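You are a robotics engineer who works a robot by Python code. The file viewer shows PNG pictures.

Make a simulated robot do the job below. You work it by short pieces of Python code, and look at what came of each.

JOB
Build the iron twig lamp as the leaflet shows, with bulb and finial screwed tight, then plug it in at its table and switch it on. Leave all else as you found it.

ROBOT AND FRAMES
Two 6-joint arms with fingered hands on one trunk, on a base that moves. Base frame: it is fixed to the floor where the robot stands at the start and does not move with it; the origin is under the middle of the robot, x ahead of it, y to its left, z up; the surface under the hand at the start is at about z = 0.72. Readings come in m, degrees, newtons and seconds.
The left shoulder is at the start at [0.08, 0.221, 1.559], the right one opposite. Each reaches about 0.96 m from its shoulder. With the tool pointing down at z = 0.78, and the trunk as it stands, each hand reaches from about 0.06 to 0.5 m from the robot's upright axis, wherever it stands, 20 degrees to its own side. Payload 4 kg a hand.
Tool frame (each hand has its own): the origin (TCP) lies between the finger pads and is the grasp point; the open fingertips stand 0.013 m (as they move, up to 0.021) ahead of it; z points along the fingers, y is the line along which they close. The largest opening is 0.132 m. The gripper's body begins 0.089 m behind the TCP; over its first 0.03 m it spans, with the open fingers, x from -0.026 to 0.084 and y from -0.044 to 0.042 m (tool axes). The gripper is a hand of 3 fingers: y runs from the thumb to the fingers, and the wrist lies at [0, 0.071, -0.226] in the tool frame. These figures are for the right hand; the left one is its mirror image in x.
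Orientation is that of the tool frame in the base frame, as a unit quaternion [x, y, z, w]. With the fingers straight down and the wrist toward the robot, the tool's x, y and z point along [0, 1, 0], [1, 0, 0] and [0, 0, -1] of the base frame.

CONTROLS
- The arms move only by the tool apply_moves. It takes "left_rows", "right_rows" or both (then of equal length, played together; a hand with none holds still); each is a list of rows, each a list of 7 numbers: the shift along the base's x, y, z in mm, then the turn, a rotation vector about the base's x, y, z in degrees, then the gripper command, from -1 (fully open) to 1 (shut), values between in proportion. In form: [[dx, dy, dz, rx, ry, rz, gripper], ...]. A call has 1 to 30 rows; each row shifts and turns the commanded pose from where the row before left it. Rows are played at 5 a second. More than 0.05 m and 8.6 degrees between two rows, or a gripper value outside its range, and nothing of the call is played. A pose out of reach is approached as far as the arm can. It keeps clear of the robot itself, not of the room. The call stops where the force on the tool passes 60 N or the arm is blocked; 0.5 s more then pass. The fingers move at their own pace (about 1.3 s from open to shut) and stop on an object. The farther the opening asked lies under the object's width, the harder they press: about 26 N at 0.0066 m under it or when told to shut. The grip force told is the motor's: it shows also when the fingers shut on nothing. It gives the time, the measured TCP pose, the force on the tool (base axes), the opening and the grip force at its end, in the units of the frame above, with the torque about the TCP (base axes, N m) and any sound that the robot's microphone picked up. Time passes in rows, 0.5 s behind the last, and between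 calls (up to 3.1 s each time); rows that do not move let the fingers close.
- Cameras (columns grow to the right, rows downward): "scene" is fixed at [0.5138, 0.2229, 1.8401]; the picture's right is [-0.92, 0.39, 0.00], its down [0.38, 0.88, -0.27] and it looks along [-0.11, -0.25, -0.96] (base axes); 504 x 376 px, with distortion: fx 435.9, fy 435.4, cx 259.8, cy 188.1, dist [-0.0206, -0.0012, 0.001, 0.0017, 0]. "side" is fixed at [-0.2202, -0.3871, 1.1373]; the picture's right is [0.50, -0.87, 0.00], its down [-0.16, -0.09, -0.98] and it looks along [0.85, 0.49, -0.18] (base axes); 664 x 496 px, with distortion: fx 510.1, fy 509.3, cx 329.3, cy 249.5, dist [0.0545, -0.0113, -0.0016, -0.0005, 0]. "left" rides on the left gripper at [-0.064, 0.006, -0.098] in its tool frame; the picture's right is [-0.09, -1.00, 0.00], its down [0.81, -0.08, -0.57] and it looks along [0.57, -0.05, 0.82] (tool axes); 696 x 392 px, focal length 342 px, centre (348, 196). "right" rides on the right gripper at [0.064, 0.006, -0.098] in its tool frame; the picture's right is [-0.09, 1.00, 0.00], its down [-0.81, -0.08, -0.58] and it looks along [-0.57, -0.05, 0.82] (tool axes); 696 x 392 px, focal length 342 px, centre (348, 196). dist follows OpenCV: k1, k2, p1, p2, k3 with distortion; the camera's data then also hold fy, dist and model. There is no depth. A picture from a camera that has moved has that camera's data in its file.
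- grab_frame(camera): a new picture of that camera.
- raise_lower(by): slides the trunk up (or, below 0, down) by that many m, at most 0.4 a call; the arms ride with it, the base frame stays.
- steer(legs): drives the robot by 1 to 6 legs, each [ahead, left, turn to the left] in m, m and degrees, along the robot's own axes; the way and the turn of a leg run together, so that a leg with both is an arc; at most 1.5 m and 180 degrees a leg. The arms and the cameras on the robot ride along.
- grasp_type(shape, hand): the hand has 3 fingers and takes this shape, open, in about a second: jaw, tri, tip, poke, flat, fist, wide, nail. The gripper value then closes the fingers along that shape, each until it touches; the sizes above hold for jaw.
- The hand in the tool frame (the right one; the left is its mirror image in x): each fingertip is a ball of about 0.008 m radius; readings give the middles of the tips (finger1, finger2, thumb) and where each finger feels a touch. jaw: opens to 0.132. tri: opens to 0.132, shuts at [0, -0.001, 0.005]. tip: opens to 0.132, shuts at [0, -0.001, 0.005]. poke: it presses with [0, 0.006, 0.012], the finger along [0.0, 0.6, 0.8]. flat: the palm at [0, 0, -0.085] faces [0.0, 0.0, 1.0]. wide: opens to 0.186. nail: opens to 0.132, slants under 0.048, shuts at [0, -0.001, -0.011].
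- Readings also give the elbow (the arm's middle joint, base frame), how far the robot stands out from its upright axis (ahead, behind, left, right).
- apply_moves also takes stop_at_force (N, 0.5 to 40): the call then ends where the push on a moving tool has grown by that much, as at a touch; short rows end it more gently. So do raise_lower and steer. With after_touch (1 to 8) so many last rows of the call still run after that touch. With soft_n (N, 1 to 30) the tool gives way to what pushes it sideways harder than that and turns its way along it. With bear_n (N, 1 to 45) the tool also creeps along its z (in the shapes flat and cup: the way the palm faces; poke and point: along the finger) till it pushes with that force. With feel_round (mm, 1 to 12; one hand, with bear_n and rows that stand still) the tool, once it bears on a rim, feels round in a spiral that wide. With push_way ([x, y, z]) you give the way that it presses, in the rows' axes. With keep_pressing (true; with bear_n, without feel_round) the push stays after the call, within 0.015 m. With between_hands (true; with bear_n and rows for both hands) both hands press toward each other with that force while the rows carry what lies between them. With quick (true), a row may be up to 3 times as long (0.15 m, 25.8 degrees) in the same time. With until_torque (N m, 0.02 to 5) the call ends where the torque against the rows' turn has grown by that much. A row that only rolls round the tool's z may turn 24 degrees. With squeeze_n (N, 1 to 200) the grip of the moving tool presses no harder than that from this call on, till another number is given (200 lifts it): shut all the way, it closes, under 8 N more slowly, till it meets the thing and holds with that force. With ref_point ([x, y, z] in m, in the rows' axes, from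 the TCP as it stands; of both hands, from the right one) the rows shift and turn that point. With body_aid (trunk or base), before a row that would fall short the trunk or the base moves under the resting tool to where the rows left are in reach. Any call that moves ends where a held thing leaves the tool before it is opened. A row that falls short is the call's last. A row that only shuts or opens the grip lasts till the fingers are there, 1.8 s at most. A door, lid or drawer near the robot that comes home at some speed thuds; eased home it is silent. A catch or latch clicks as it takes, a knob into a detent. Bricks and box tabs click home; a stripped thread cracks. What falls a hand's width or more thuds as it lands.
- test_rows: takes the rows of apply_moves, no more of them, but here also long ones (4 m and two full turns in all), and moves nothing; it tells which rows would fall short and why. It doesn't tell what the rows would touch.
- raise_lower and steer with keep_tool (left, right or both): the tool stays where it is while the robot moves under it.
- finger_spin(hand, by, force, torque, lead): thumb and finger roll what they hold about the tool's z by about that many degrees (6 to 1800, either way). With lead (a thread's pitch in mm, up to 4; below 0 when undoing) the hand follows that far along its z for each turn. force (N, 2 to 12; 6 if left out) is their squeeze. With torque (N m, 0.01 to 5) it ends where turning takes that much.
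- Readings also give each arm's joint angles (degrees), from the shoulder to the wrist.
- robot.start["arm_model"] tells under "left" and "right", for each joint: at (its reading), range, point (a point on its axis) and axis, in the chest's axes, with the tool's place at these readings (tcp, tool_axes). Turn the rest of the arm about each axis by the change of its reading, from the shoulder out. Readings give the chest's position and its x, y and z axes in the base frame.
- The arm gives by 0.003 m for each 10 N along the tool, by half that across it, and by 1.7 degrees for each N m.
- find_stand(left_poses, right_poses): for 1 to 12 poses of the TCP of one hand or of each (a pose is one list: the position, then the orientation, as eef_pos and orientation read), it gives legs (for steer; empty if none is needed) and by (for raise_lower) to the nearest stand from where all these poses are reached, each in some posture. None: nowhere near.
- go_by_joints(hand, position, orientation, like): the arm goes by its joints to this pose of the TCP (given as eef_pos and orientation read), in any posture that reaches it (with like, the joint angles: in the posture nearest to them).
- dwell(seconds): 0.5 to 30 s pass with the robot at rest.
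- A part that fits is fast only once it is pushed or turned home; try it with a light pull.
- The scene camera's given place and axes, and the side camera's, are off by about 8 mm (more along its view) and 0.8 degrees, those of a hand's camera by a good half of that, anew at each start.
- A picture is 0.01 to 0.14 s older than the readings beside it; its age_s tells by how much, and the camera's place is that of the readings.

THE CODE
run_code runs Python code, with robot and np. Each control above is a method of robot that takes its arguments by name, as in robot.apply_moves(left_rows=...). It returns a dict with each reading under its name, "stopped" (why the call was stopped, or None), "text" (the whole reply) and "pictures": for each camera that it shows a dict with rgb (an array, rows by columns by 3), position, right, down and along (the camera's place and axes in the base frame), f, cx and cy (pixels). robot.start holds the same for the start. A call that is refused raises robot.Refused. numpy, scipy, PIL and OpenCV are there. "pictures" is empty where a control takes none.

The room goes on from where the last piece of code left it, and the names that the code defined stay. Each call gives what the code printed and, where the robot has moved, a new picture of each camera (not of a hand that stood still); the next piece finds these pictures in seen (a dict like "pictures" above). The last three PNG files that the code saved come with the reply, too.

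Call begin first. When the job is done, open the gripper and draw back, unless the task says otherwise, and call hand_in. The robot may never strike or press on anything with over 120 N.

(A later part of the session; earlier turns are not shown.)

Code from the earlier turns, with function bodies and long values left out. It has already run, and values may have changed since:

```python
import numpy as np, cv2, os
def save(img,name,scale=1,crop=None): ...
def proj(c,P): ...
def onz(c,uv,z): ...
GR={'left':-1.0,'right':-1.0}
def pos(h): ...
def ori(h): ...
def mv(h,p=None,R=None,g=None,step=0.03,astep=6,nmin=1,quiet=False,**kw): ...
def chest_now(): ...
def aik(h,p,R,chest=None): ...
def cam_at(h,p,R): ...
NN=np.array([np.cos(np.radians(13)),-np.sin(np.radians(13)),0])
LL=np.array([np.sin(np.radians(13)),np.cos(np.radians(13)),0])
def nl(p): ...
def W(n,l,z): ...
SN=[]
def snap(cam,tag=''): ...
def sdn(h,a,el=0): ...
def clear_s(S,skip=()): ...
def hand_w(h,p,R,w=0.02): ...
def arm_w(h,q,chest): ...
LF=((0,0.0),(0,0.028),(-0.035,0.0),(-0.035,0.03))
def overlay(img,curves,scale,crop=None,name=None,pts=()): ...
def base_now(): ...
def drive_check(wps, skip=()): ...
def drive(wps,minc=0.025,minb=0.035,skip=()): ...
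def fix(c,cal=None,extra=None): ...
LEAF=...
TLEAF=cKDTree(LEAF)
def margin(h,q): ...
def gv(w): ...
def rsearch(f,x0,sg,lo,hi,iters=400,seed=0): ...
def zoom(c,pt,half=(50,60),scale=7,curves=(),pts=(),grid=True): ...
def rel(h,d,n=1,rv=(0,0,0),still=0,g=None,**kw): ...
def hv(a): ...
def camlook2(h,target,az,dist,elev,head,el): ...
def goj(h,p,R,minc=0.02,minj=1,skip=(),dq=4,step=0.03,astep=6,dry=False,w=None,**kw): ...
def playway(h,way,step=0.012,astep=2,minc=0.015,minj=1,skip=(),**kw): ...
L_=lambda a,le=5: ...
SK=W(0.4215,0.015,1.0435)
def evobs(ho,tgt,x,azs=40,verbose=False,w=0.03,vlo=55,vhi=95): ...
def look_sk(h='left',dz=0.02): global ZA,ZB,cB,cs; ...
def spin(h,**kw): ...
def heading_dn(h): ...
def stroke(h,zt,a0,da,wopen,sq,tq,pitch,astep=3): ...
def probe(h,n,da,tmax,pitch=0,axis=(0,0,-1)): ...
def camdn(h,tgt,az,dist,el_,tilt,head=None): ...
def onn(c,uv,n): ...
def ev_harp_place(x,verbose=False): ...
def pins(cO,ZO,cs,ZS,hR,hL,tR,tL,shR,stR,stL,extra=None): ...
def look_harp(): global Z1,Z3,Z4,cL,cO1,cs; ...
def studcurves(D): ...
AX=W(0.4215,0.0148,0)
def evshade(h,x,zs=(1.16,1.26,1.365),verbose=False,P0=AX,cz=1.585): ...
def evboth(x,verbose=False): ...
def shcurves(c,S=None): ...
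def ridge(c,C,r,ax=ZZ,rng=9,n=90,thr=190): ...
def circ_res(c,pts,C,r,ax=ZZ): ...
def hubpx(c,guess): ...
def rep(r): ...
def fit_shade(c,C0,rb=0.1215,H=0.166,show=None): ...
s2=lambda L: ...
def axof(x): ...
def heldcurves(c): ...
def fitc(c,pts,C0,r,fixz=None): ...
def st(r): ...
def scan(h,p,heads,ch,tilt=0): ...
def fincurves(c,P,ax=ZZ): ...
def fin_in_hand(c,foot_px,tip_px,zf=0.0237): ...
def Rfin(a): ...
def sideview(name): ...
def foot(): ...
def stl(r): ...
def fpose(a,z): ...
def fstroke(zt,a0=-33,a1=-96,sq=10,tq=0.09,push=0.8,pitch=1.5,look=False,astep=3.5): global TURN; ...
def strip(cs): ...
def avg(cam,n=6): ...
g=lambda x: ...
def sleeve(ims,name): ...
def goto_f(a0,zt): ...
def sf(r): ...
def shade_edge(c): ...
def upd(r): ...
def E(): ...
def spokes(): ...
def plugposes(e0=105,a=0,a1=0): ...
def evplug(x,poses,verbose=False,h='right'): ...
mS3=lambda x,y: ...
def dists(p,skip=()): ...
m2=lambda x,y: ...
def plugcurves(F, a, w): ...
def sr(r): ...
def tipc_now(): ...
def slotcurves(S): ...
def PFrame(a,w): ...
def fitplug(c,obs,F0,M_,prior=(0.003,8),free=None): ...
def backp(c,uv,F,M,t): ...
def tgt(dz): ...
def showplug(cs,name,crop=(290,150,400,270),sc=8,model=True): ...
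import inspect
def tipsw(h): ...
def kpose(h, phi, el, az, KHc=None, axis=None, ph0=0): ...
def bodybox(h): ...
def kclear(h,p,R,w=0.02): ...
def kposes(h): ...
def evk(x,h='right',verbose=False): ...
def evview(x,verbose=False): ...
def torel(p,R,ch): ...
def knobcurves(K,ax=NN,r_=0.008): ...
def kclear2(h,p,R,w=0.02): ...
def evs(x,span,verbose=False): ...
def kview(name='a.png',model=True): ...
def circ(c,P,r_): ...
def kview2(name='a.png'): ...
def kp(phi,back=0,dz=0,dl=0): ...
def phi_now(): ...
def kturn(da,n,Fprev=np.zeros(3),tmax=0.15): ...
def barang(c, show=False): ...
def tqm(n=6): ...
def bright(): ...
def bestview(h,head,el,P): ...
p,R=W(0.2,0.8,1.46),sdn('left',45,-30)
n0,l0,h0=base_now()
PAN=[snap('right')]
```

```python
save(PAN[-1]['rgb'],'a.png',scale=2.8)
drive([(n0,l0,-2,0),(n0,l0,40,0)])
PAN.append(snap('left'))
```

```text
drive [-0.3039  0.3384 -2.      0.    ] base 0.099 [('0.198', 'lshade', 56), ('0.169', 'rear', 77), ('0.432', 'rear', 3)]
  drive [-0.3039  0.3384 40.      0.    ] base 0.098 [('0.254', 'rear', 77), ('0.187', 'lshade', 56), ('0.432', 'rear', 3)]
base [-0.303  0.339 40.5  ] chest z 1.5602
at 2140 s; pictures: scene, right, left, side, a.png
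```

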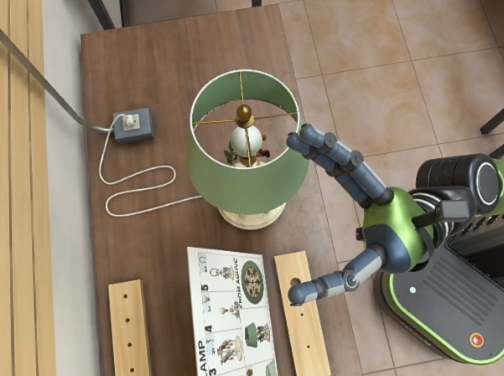

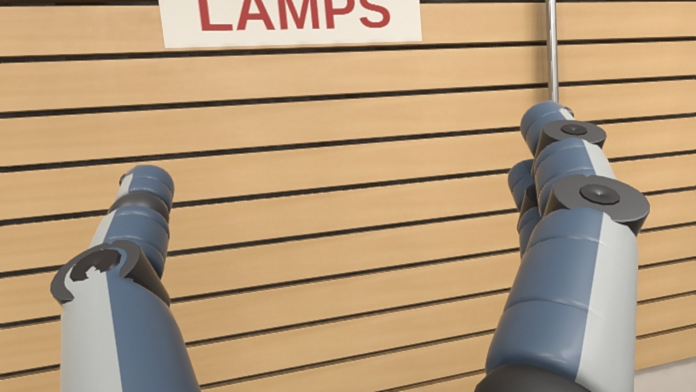

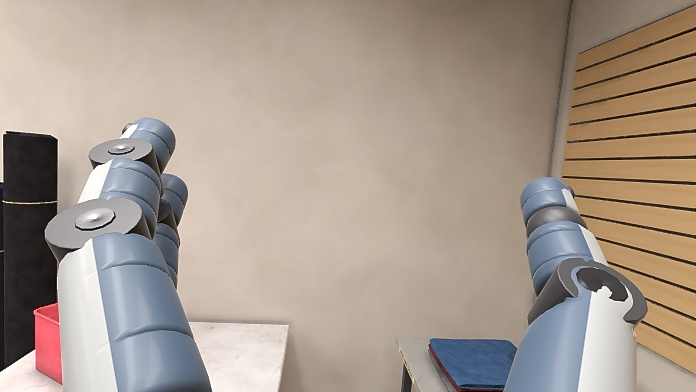

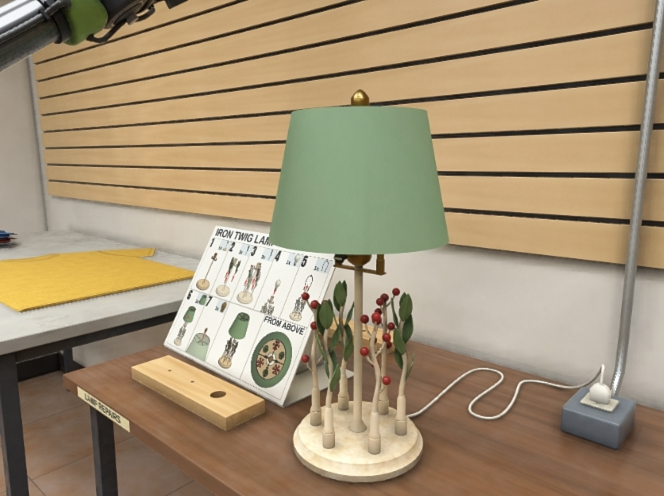

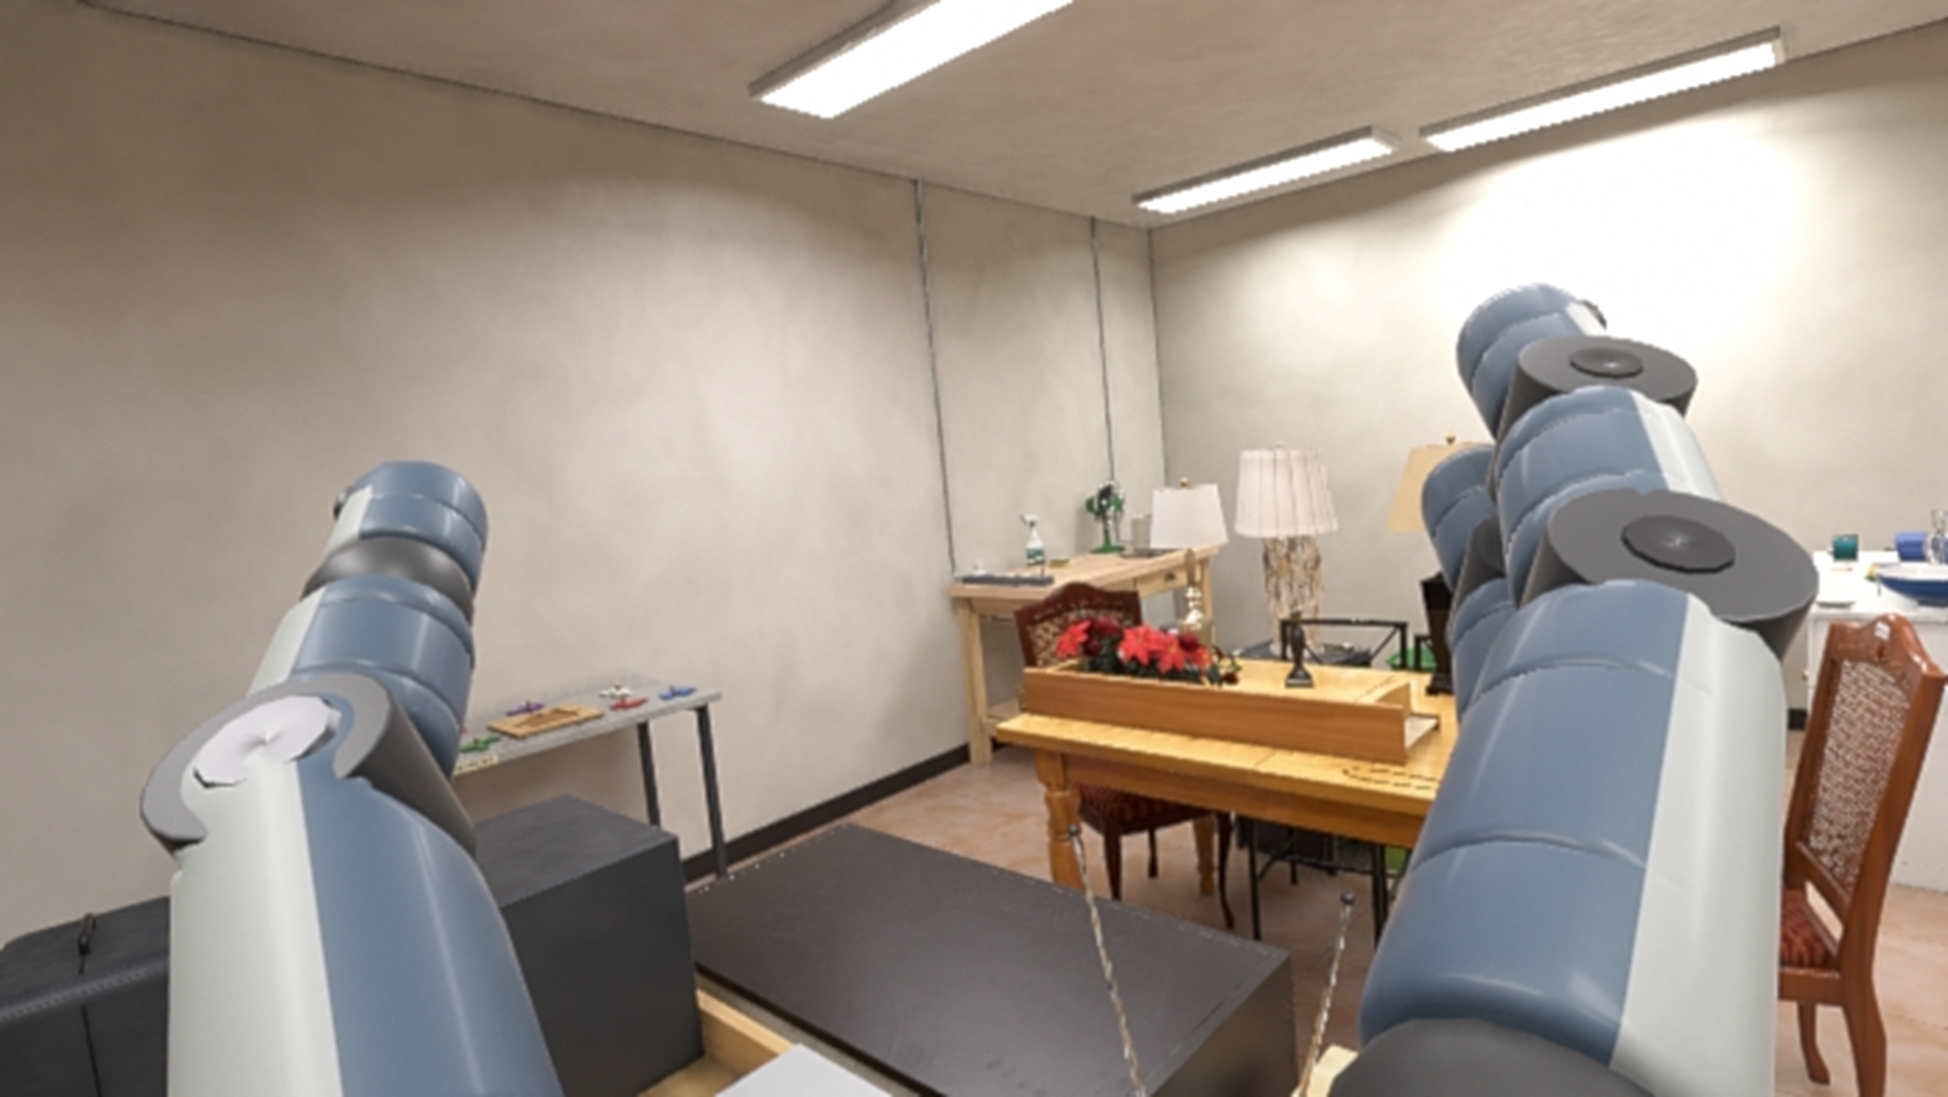

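```python
drive([(n0,l0,-2,0)])
print(LF if not hasattr(LF,'shape') else np.round([nl(x) for x in LF],3))
print(type(LEAF),np.shape(LEAF))
save(g(SN[516]['rgb']),'a.png',scale=5,crop=(0,50,300,300))
```

```text
drive [-0.3039  0.3384 -2.      0.    ] base 0.099 [('0.258', 'rear', 77), ('0.189', 'lshade', 56), ('0.430', 'rear', 3)]
base [-0.302  0.339 -2.   ] chest z 1.5604
((0, 0.0), (0, 0.028), (-0.035, 0.0), (-0.035, 0.03))
<class 'numpy.ndarray'> (4437, 3)
at 2142 s; pictures: scene, right, left, side, a.png
```

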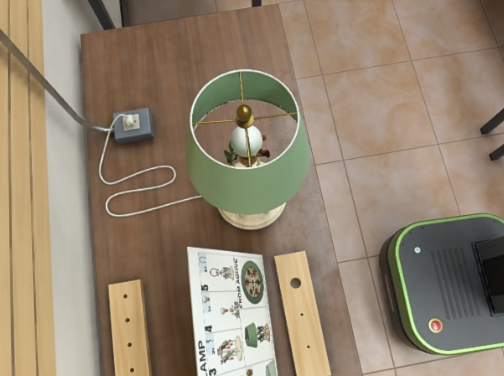

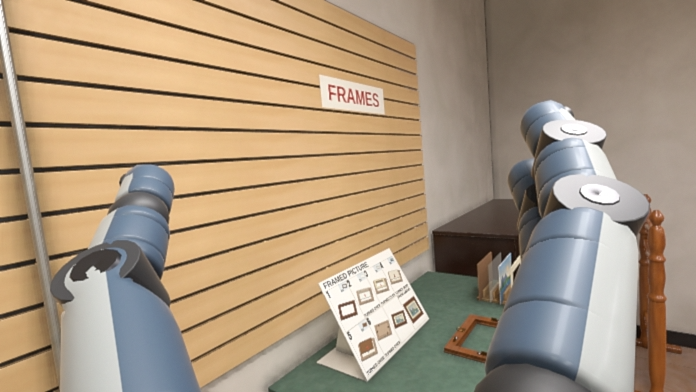

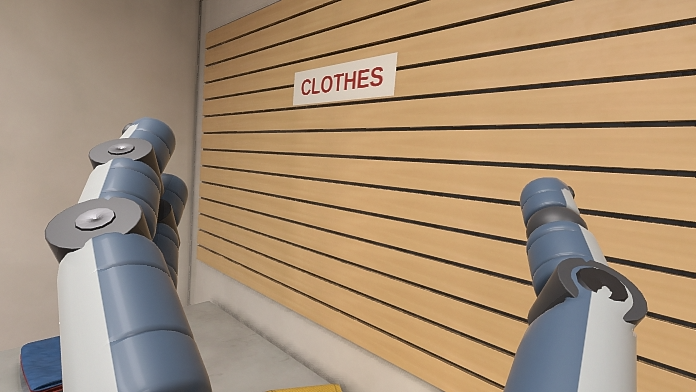

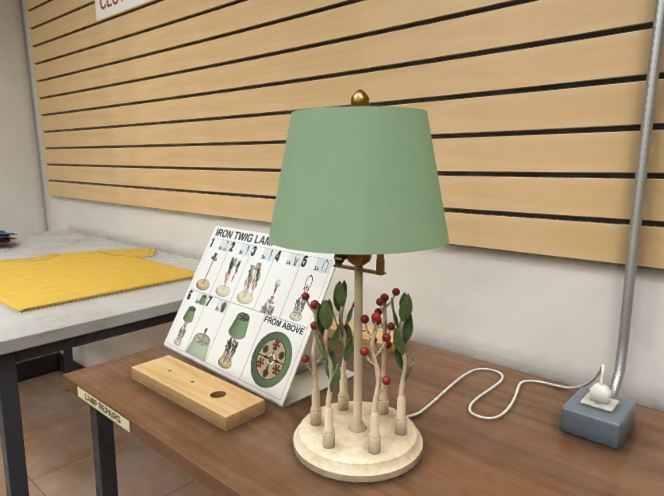

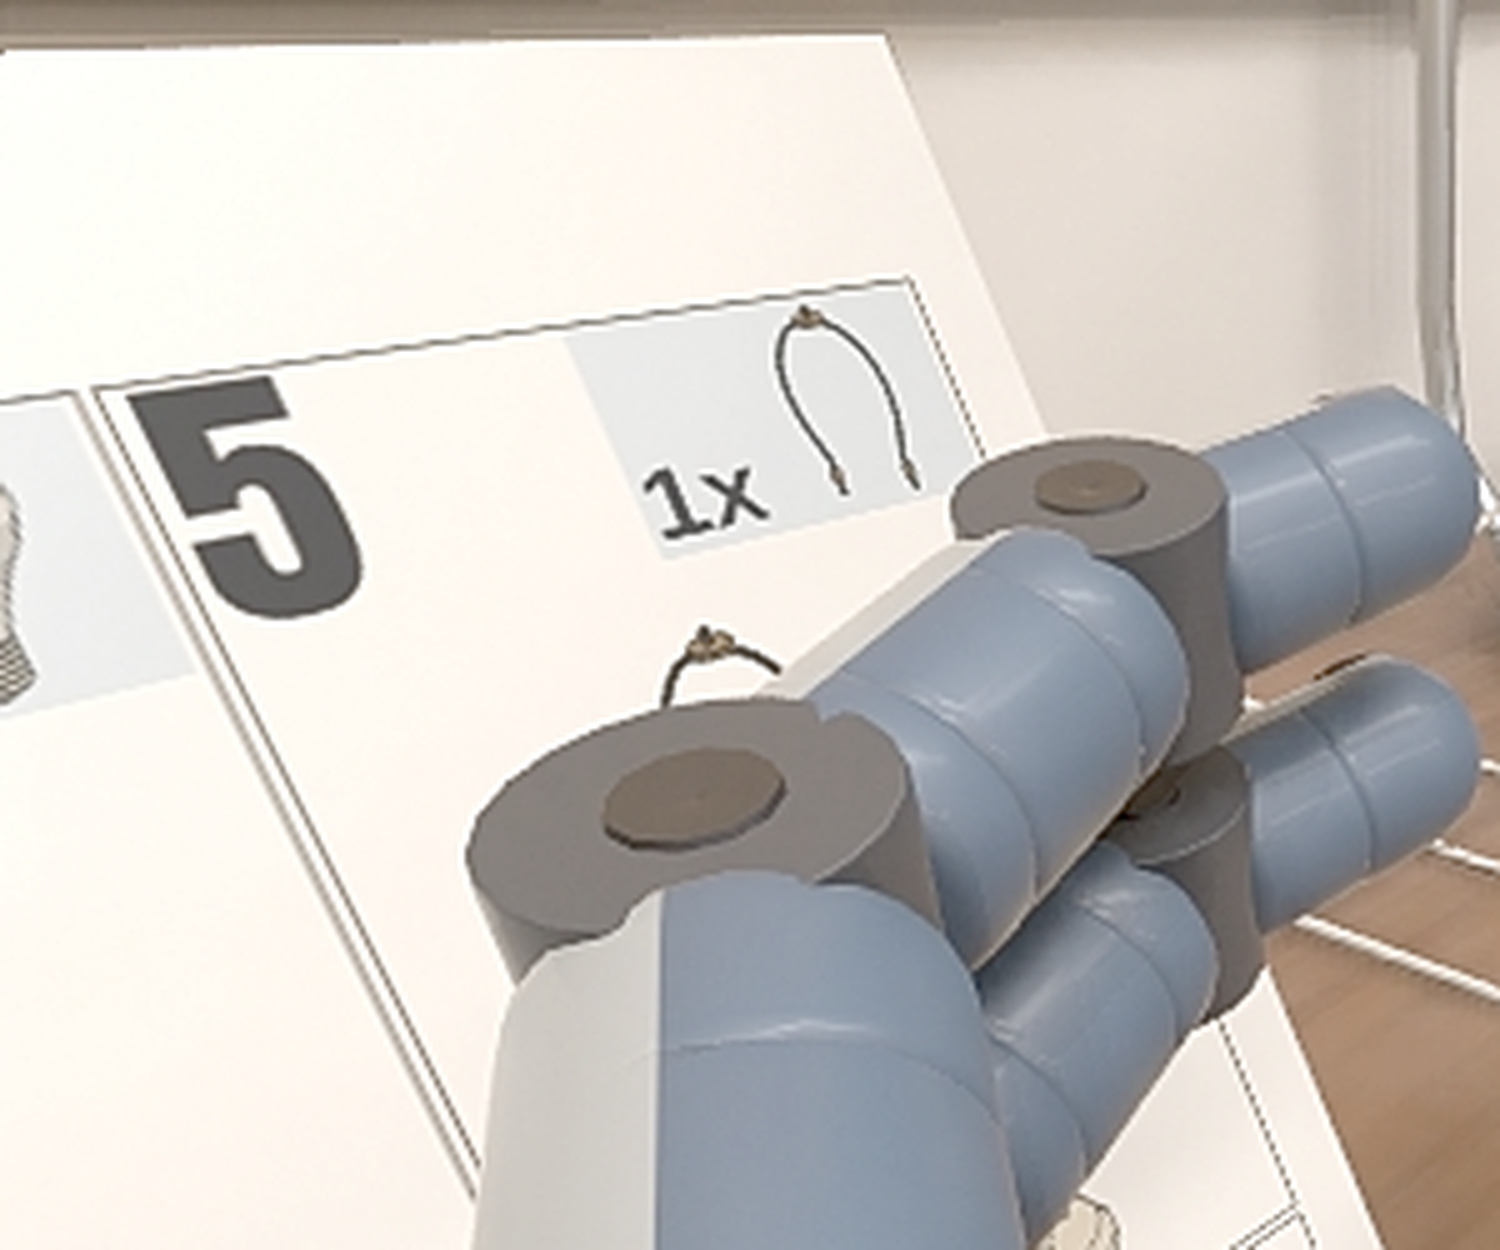

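```python
GR['left']=gv(0.08);GR['right']=gv(0.07)
rel('left',(0,0,0),still=2,quiet=True);rel('right',(0,0,0),still=2,quiet=True)
drive([(n0,l0,-2,-0.26)])
P5=W(0.50,0.22,0.895)
print(TLEAF.query(P5))
for az,dist,elev,head,el in ((-20,0.17,22,-20,-8),(-25,0.17,25,-25,-5),(-30,0.17,20,-30,-10)):
    p,R=camlook2('left',P5,az,dist,elev,head,el)
    print(np.round(nl(p),3),[np.round(q) for q in aik('left',p,R)],clear_s(hand_w('left',p,R,0.08)))
```

```text
drive [-0.3039  0.3384 -2.     -0.26  ] base 0.132 [('0.251', 'grey', 63), ('0.175', 'lshade', 43), ('0.270', 'rear', 3)]
base [-0.302  0.339 -2.   ] chest z 1.3014
(0.017822538489342923, 258)
[0.449 0.232 0.909] [array([-18.,  24.,   0.,  56., 110., -43., -27.]), array([-18.,  24.,   0.,  56., -70.,  43., 153.])] (0.036938959325456926, 'leaflet', 0)
[0.451 0.236 0.912] [array([-16.,  24.,   0.,  58., 102., -49., -17.]), array([-16.,  24.,   0.,  58., -78.,  49., 163.])] (0.033629196212651556, 'leaflet', 0)
[0.452 0.241 0.907] [array([-13.,  28.,   0.,  47., 108., -59., -28.]), array([-13.,  28.,   0.,  47., -72.,  59., 152.])] (0.027630186660149512, 'leaflet', 0)
at 2149 s; pictures: scene, right, left, side
```

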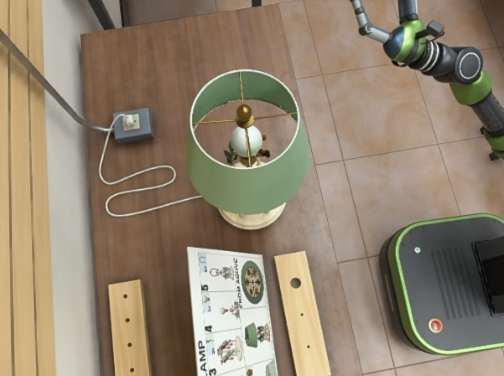

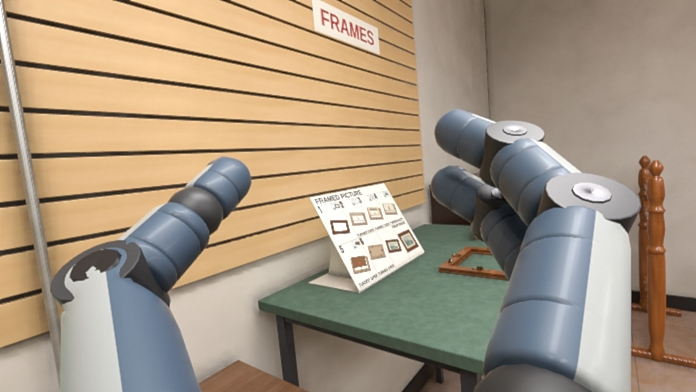

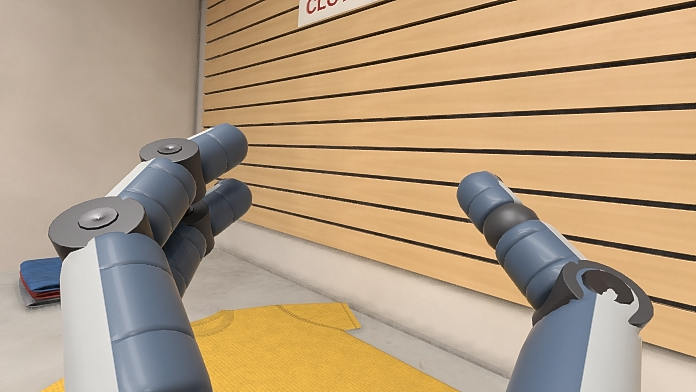

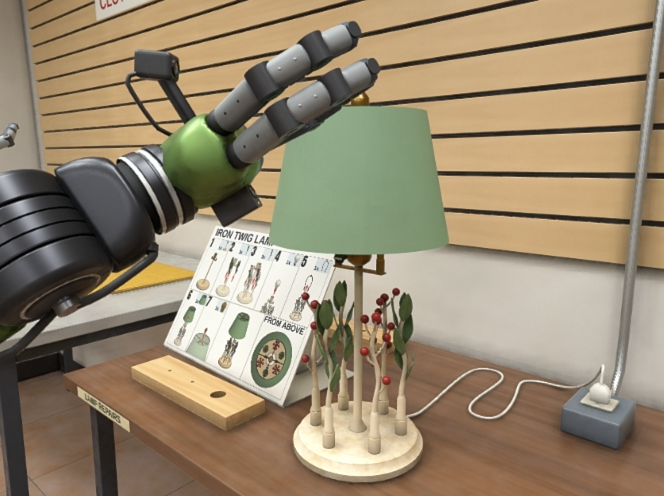

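```python
goj('left',W(0.30,0.32,0.99),sdn('left',-20,-8))
p,R=camlook2('left',P5+0.012*NN,-20,0.175,22,-20,-8)
playway('left',[(p,R)],step=0.015,minc=0.02,stop_at_force=4)
cP5=snap('left')
BL=W(0.41,0.015,1.062)
def evb(x,verbose=False):
    az,dist,elev,head,el=x
    p,R=camlook2('right',BL,az,dist,elev,head,el)
    c=cam_at('right',p,R);d=BL-c['position'];z_=d@c['along'];u=348+342*d@c['right']/z_;v=196+342*d@c['down']/z_
    s=[q for q in aik('right',p,R) if q[5]<0]
    if not s: return -999
    q=s[0];H=hand_w('right',p,R,0.07);S=np.vstack([H,arm_w('right',q,chest_now())]);cl=clear_s(S)
    m=min(margin('right',q),q[3]-12,abs(q[5])-15,(cl[0]-0.025)*1000,v-50,(70-abs(u-348))/3)
    if verbose: print(np.round(nl(p),3),np.round(q),cl,u,v,np.round(nl(c['position']),3))
    return min(m,10)-60*dist
fx,x=rsearch(evb,(0,0.28,-30,0,-45),(6,0.02,2,8,4),(-30,0.18,-40,-40,-70),(30,0.4,-27,40,-20),iters=300)
print(fx,x);evb(x,True);xb=x
```

```text
-> [0.329 0.523 1.071] q [  6.  -7.   0. 117.  83. -40.   7.] jm 20 jump 1 | body 0.174 ('grey', 11) | fing 0.246 ('leaflet', 34) 
  -> [0.3  0.32 0.99] q [-13.  -5.   0. 107.  87. -45.   6.] jm 21 jump 1 | body 0.195 ('grey', 11) | fing 0.163 ('lshade', 34)
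  clear 0.167 jm 14
left pos [0.363  0.2457 0.9886] F [-0.3, 0.2, -1.2] T [-0.01, -0.02, 0.01] w 0.0805 gf 0.0 q [-13.7, -6.3, 0.0, 108.2, 86.8, -44.1, 5.7] stopped: None
-> [0.457 0.234 0.911] q [-18.  25.   0.  55. 110. -44. -27.] jm 23 jump 5 | body 0.089 ('partsboard', 11) | fing 0.031 ('leaflet', 0)
  clear 0.035 jm 23
left pos [0.4978 0.1241 0.9113] F [-0.1, 0.2, -0.4] T [-0.03, 0.0, -0.03] w 0.0805 gf 0.0 q [-17.9, 23.7, 0.0, 57.1, 109.1, -43.4, -25.7] stopped: None
-4.587227231927129 [  5.6077   0.2431 -27.       2.6369 -45.1885]
[0.308 0.005 0.976] [ 24.  10.   0.  65. 125. -88. -52.] (0.0351275641682379, 'lshade', 0) 342.10833963935096 92.83119447224931 [ 0.194 -0.006  0.952]
at 2164 s; pictures: scene, left, side
```

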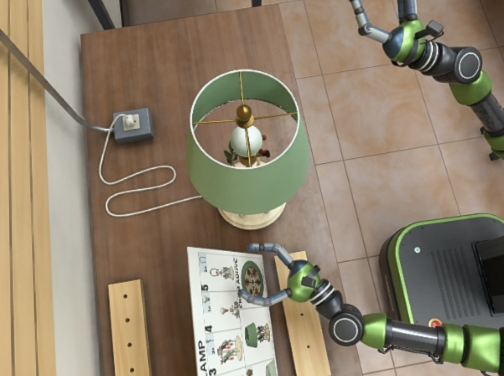

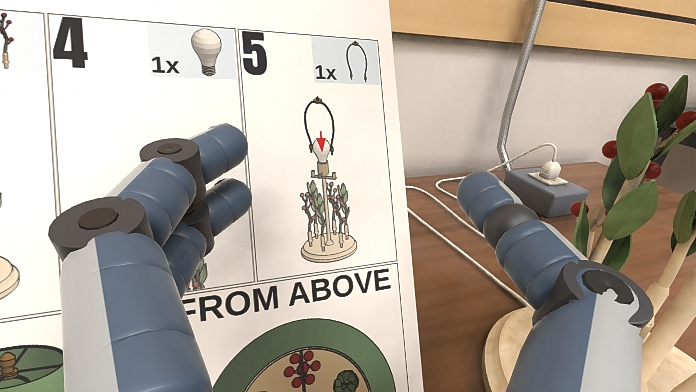

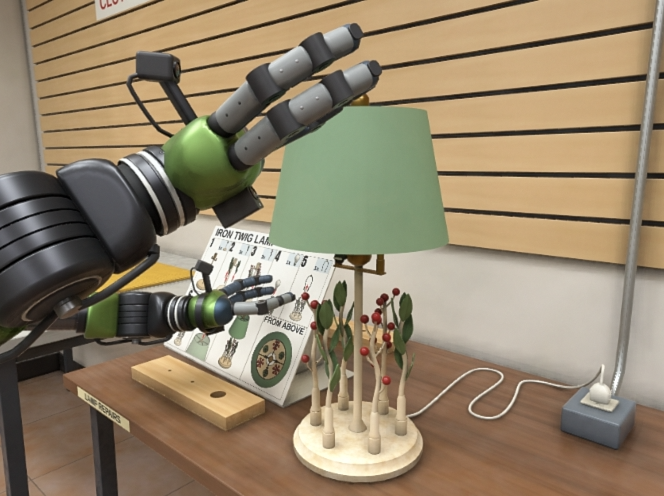

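```python
fr=[snap('left') for i in range(3)]+[cP5]
A=np.mean([x['rgb'].astype(float) for x in fr],0).astype(np.uint8)
a=overlay(A,[],12,(290,125,355,205));b=overlay(A,[],12,(510,135,590,215))
save(np.hstack([a,b]),'a.png')
```

```text
at 2164 s; pictures: a.png
```

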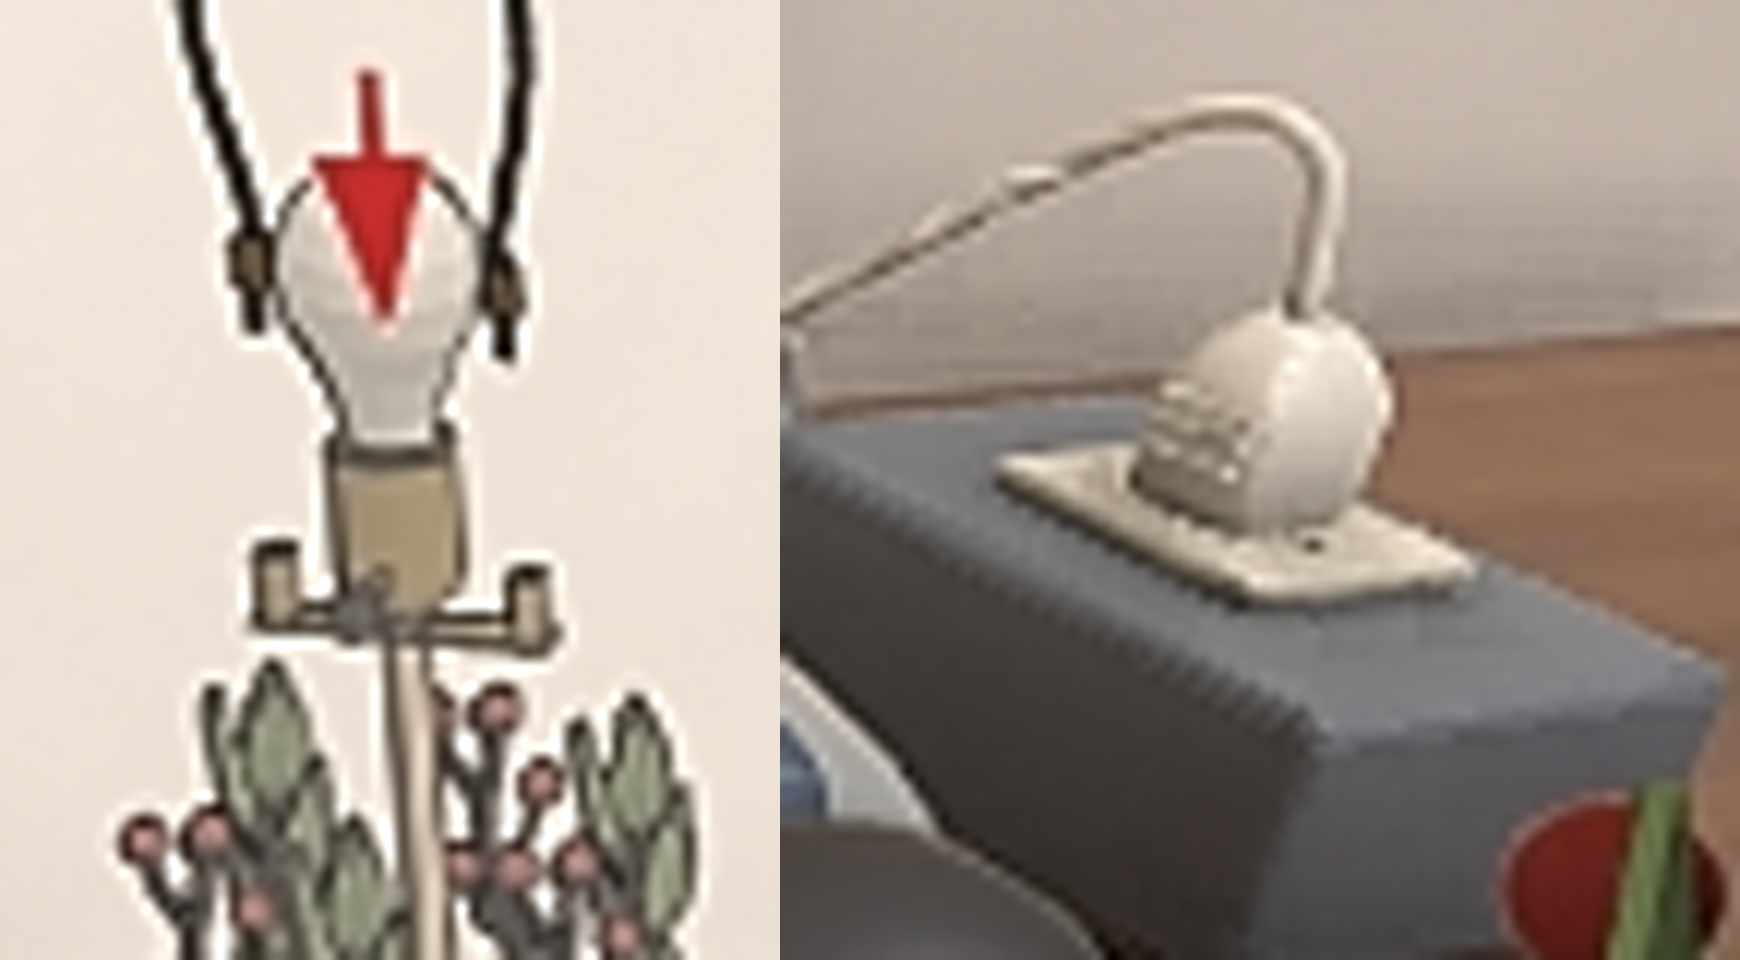

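```python
p0,R0=pos('left'),ori('left')
fr=[]
rng=np.random.default_rng(1)
mv('left',p0+0.012*hv(-20)-[0,0,0.003],R0,step=0.005,quiet=True,stop_at_force=3)
print(clear_s(hand_w('left',pos('left'),ori('left'),0.08)))
for i in range(10):
    d=(-0.0025 if i%2 else 0.0025)*np.array(LL)+rng.normal(size=3)*0.0006
    rel('left',d*1000,quiet=True);fr.append(snap('left'))
save(fr[-1]['rgb'],'b.png')
print(np.round(nl(pos('left')),3))
```

```text
(0.017935368287326767, 'leaflet', 0)
[0.467 0.229 0.909]
at 2171 s; pictures: scene, left, side, b.png
```

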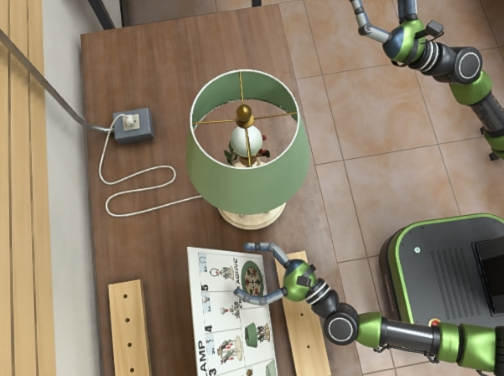

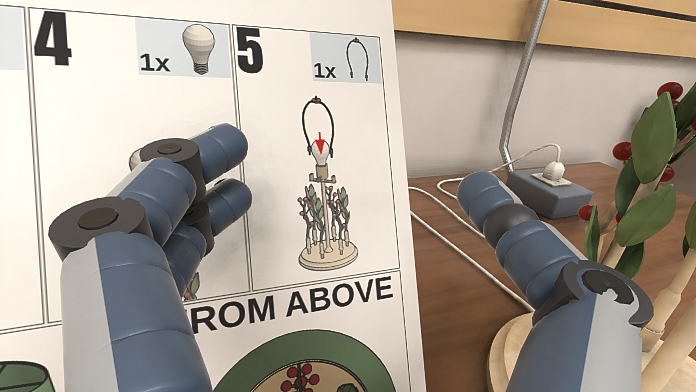

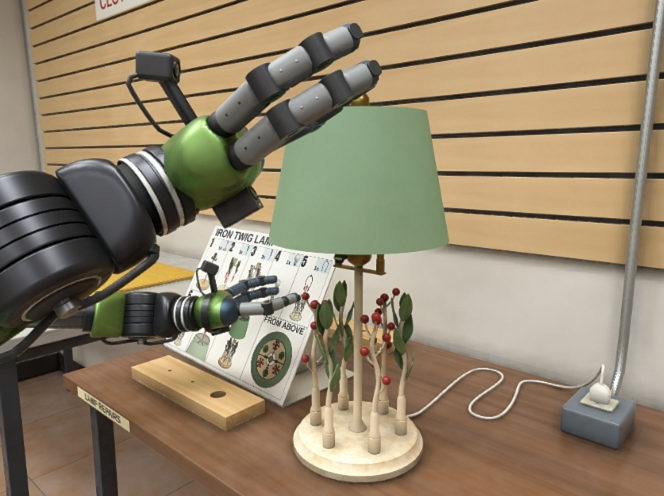

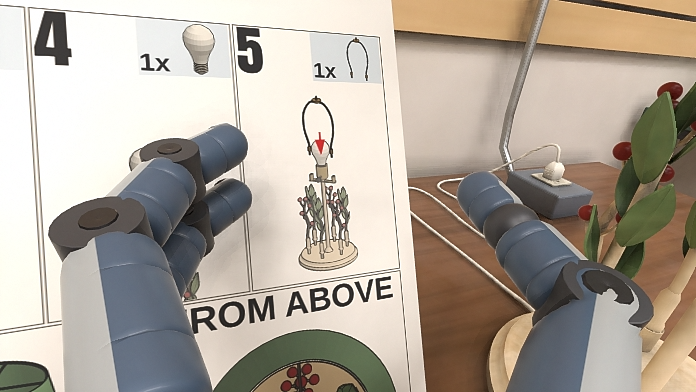

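```python
playway('left',[(W(0.40,0.26,0.95),R0),(W(0.28,0.34,1.0),sdn('left',-30,-8))],step=0.015,minc=0.01)
ref=fr[-1]['rgb']
# panel corners in the reference picture
src=np.float32([[236.5,24.5],[379.5,36],[397,268],[254.5,289.5]])
cf=fix(fr[-1])
from scipy.spatial import cKDTree
# panel aspect from the leaflet plane
Pn=np.array([nl(x) for x in LEAF]);m=(Pn[:,0]<0.56)
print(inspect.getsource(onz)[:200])
Wd,Hd=1000,1700
dst=np.float32([[0,0],[Wd,0],[Wd,Hd],[0,Hd]])
H0=cv2.getPerspectiveTransform(src,dst)
gr=lambda x: cv2.cvtColor(x,cv2.COLOR_RGB2GRAY).astype(np.float32)
mask=np.zeros(ref.shape[:2],np.uint8);mask[85:280,280:375]=1
acc=0
for c in fr:
    Wm=np.eye(3,dtype=np.float32)
    sh,_=cv2.phaseCorrelate(gr(ref)[85:280,275:380],gr(c['rgb'])[85:280,275:380]);Wm[0,2],Wm[1,2]=sh
    t=gr(ref)[85:280,280:375];Wc=np.float32([[1,0,280+sh[0]],[0,1,85+sh[1]]])
    cc_,Wc=cv2.findTransformECC(t,gr(c['rgb']),Wc,cv2.MOTION_AFFINE,(3,100,1e-6),None,1)
    M=np.vstack([Wc,[0,0,1]])@np.array([[1,0,-280],[0,1,-85],[0,0,1.]])   # ref -> frame
    acc=acc+cv2.warpPerspective(c['rgb'].astype(np.float32),M@np.linalg.inv(H0),(Wd,Hd),flags=cv2.INTER_LANCZOS4|cv2.WARP_INVERSE_MAP)
PAN5=np.clip(acc/len(fr),0,255).astype(np.uint8)
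a=cv2.resize(PAN5[400:1700,250:850],None,fx=0.8,fy=0.8,interpolation=cv2.INTER_AREA)
b=cv2.resize(PAN5[700:1100,380:680],None,fx=2.6,fy=2.6,interpolation=cv2.INTER_CUBIC)
save(np.hstack([a,b]),'a.png');print(a.shape,b.shape)
```

```text
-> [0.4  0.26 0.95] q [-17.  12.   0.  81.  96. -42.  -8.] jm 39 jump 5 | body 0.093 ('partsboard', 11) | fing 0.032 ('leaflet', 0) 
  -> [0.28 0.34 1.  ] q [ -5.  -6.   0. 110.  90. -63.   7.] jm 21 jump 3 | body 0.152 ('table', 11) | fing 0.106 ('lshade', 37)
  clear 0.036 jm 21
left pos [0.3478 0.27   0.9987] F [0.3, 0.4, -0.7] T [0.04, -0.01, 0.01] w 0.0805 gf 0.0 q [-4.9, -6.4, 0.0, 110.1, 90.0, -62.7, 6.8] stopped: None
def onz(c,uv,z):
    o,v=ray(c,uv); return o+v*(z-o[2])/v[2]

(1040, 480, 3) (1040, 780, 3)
at 2175 s; pictures: scene, left, side, a.png
```

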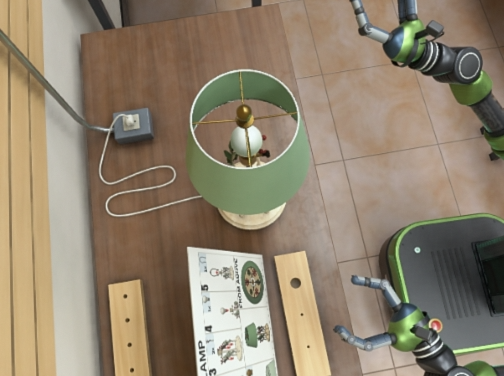

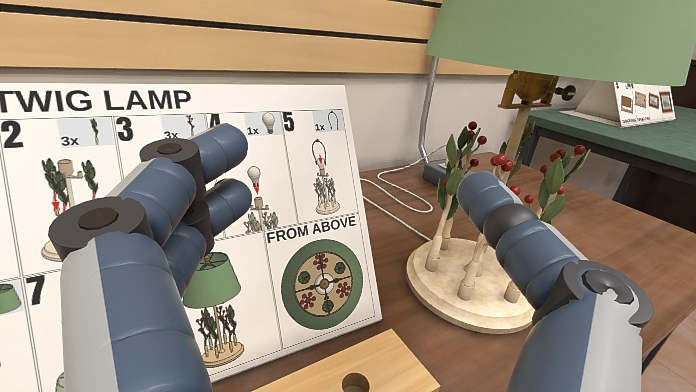

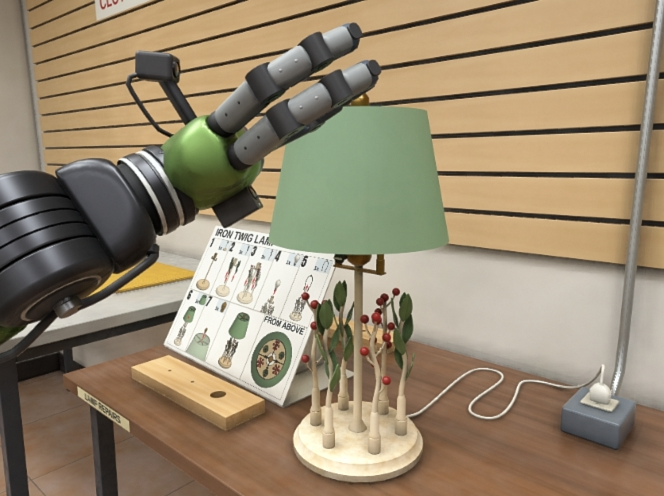

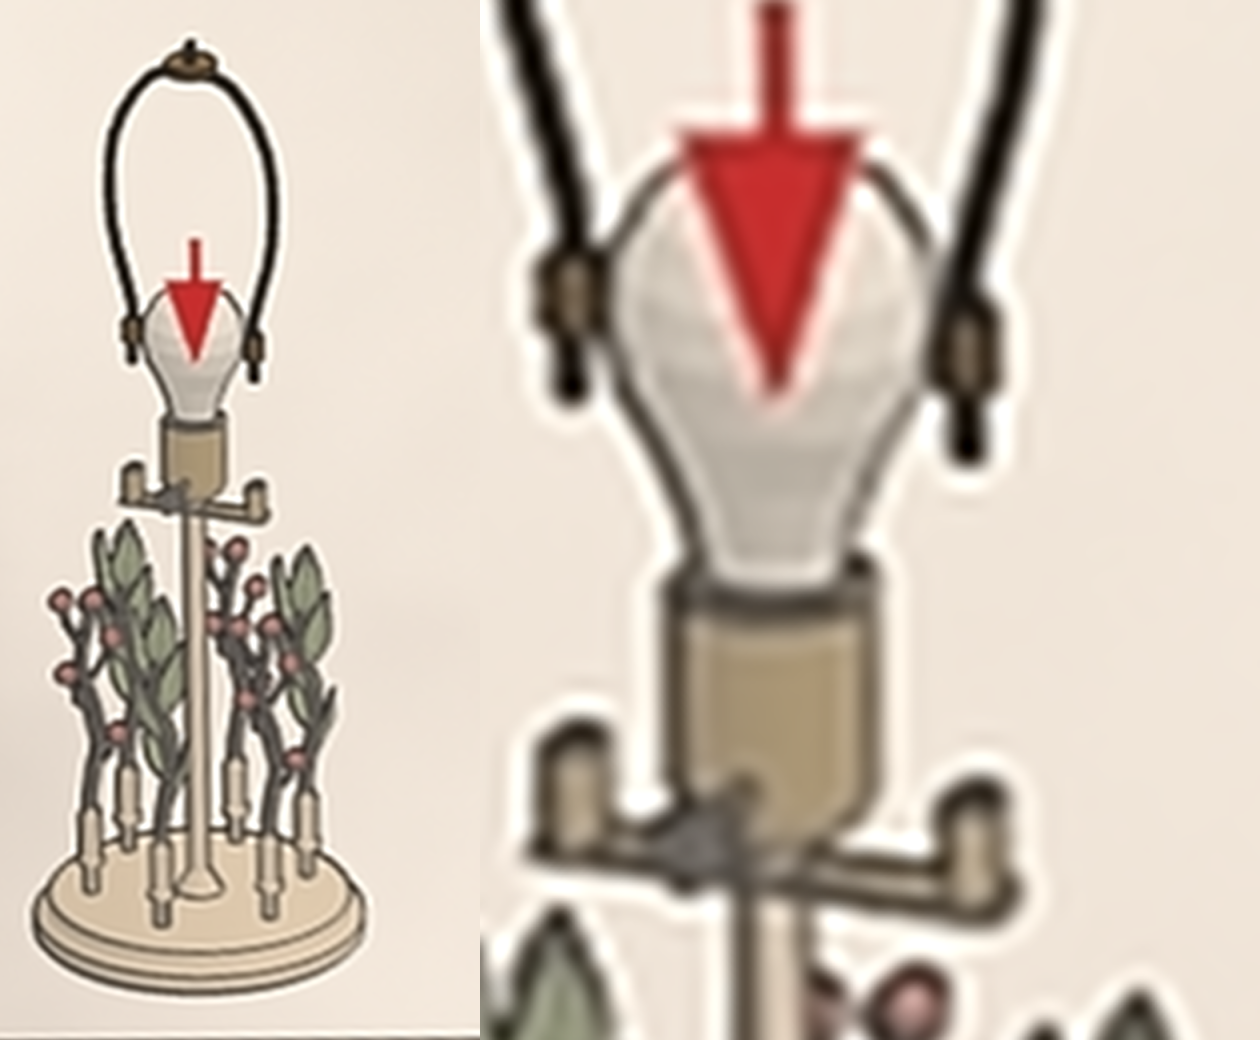

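```python
c=SN[183];cf=fix(c)
im,Zf=zoom(c,SK+[0,0,0.015],half=(32,62),scale=12)
# model curves
def ring(cen,r_): return np.array([cen+r_*hv(a) for a in np.linspace(0,360,49)])
A0=AX*[1,1,0]
cur=[ring(A0+[0,0,1.0435],0.018),ring(A0+[0,0,1.0078]+0.039*LL,0.0055),ring(A0+[0,0,1.0078]-0.039*LL,0.0055),ring(A0+[0,0,0.9915]-0.039*LL,0.0055),ring(A0+[0,0,1.0465],0.0135)]
cu=[proj(cf,x) for x in cur]+[circ(c,A0+[0,0,1.1005],0.03)]
im,_=zoom(c,SK+[0,0,0.015],half=(32,62),scale=10,curves=cu)
c2=SN[196];cu=[proj(fix(c2),x) for x in cur]
im2,_=zoom(c2,SK-[0,0,0.01],half=(100,77),scale=6.0,curves=cu)
print(im.shape,im2.shape)
h_=max(im.shape[0],im2.shape[0]);pad=lambda x: np.vstack([x,np.zeros((h_-x.shape[0],x.shape[1],3),x.dtype)])
save(np.hstack([pad(im),pad(im2)]),'a.png')
```

```text
crop origin 327 156 scale 12
crop origin 327 156 scale 10
crop origin 359 0 scale 6.0
(1240, 640, 3) (924, 1200, 3)
at 2175 s; pictures: a.png
```

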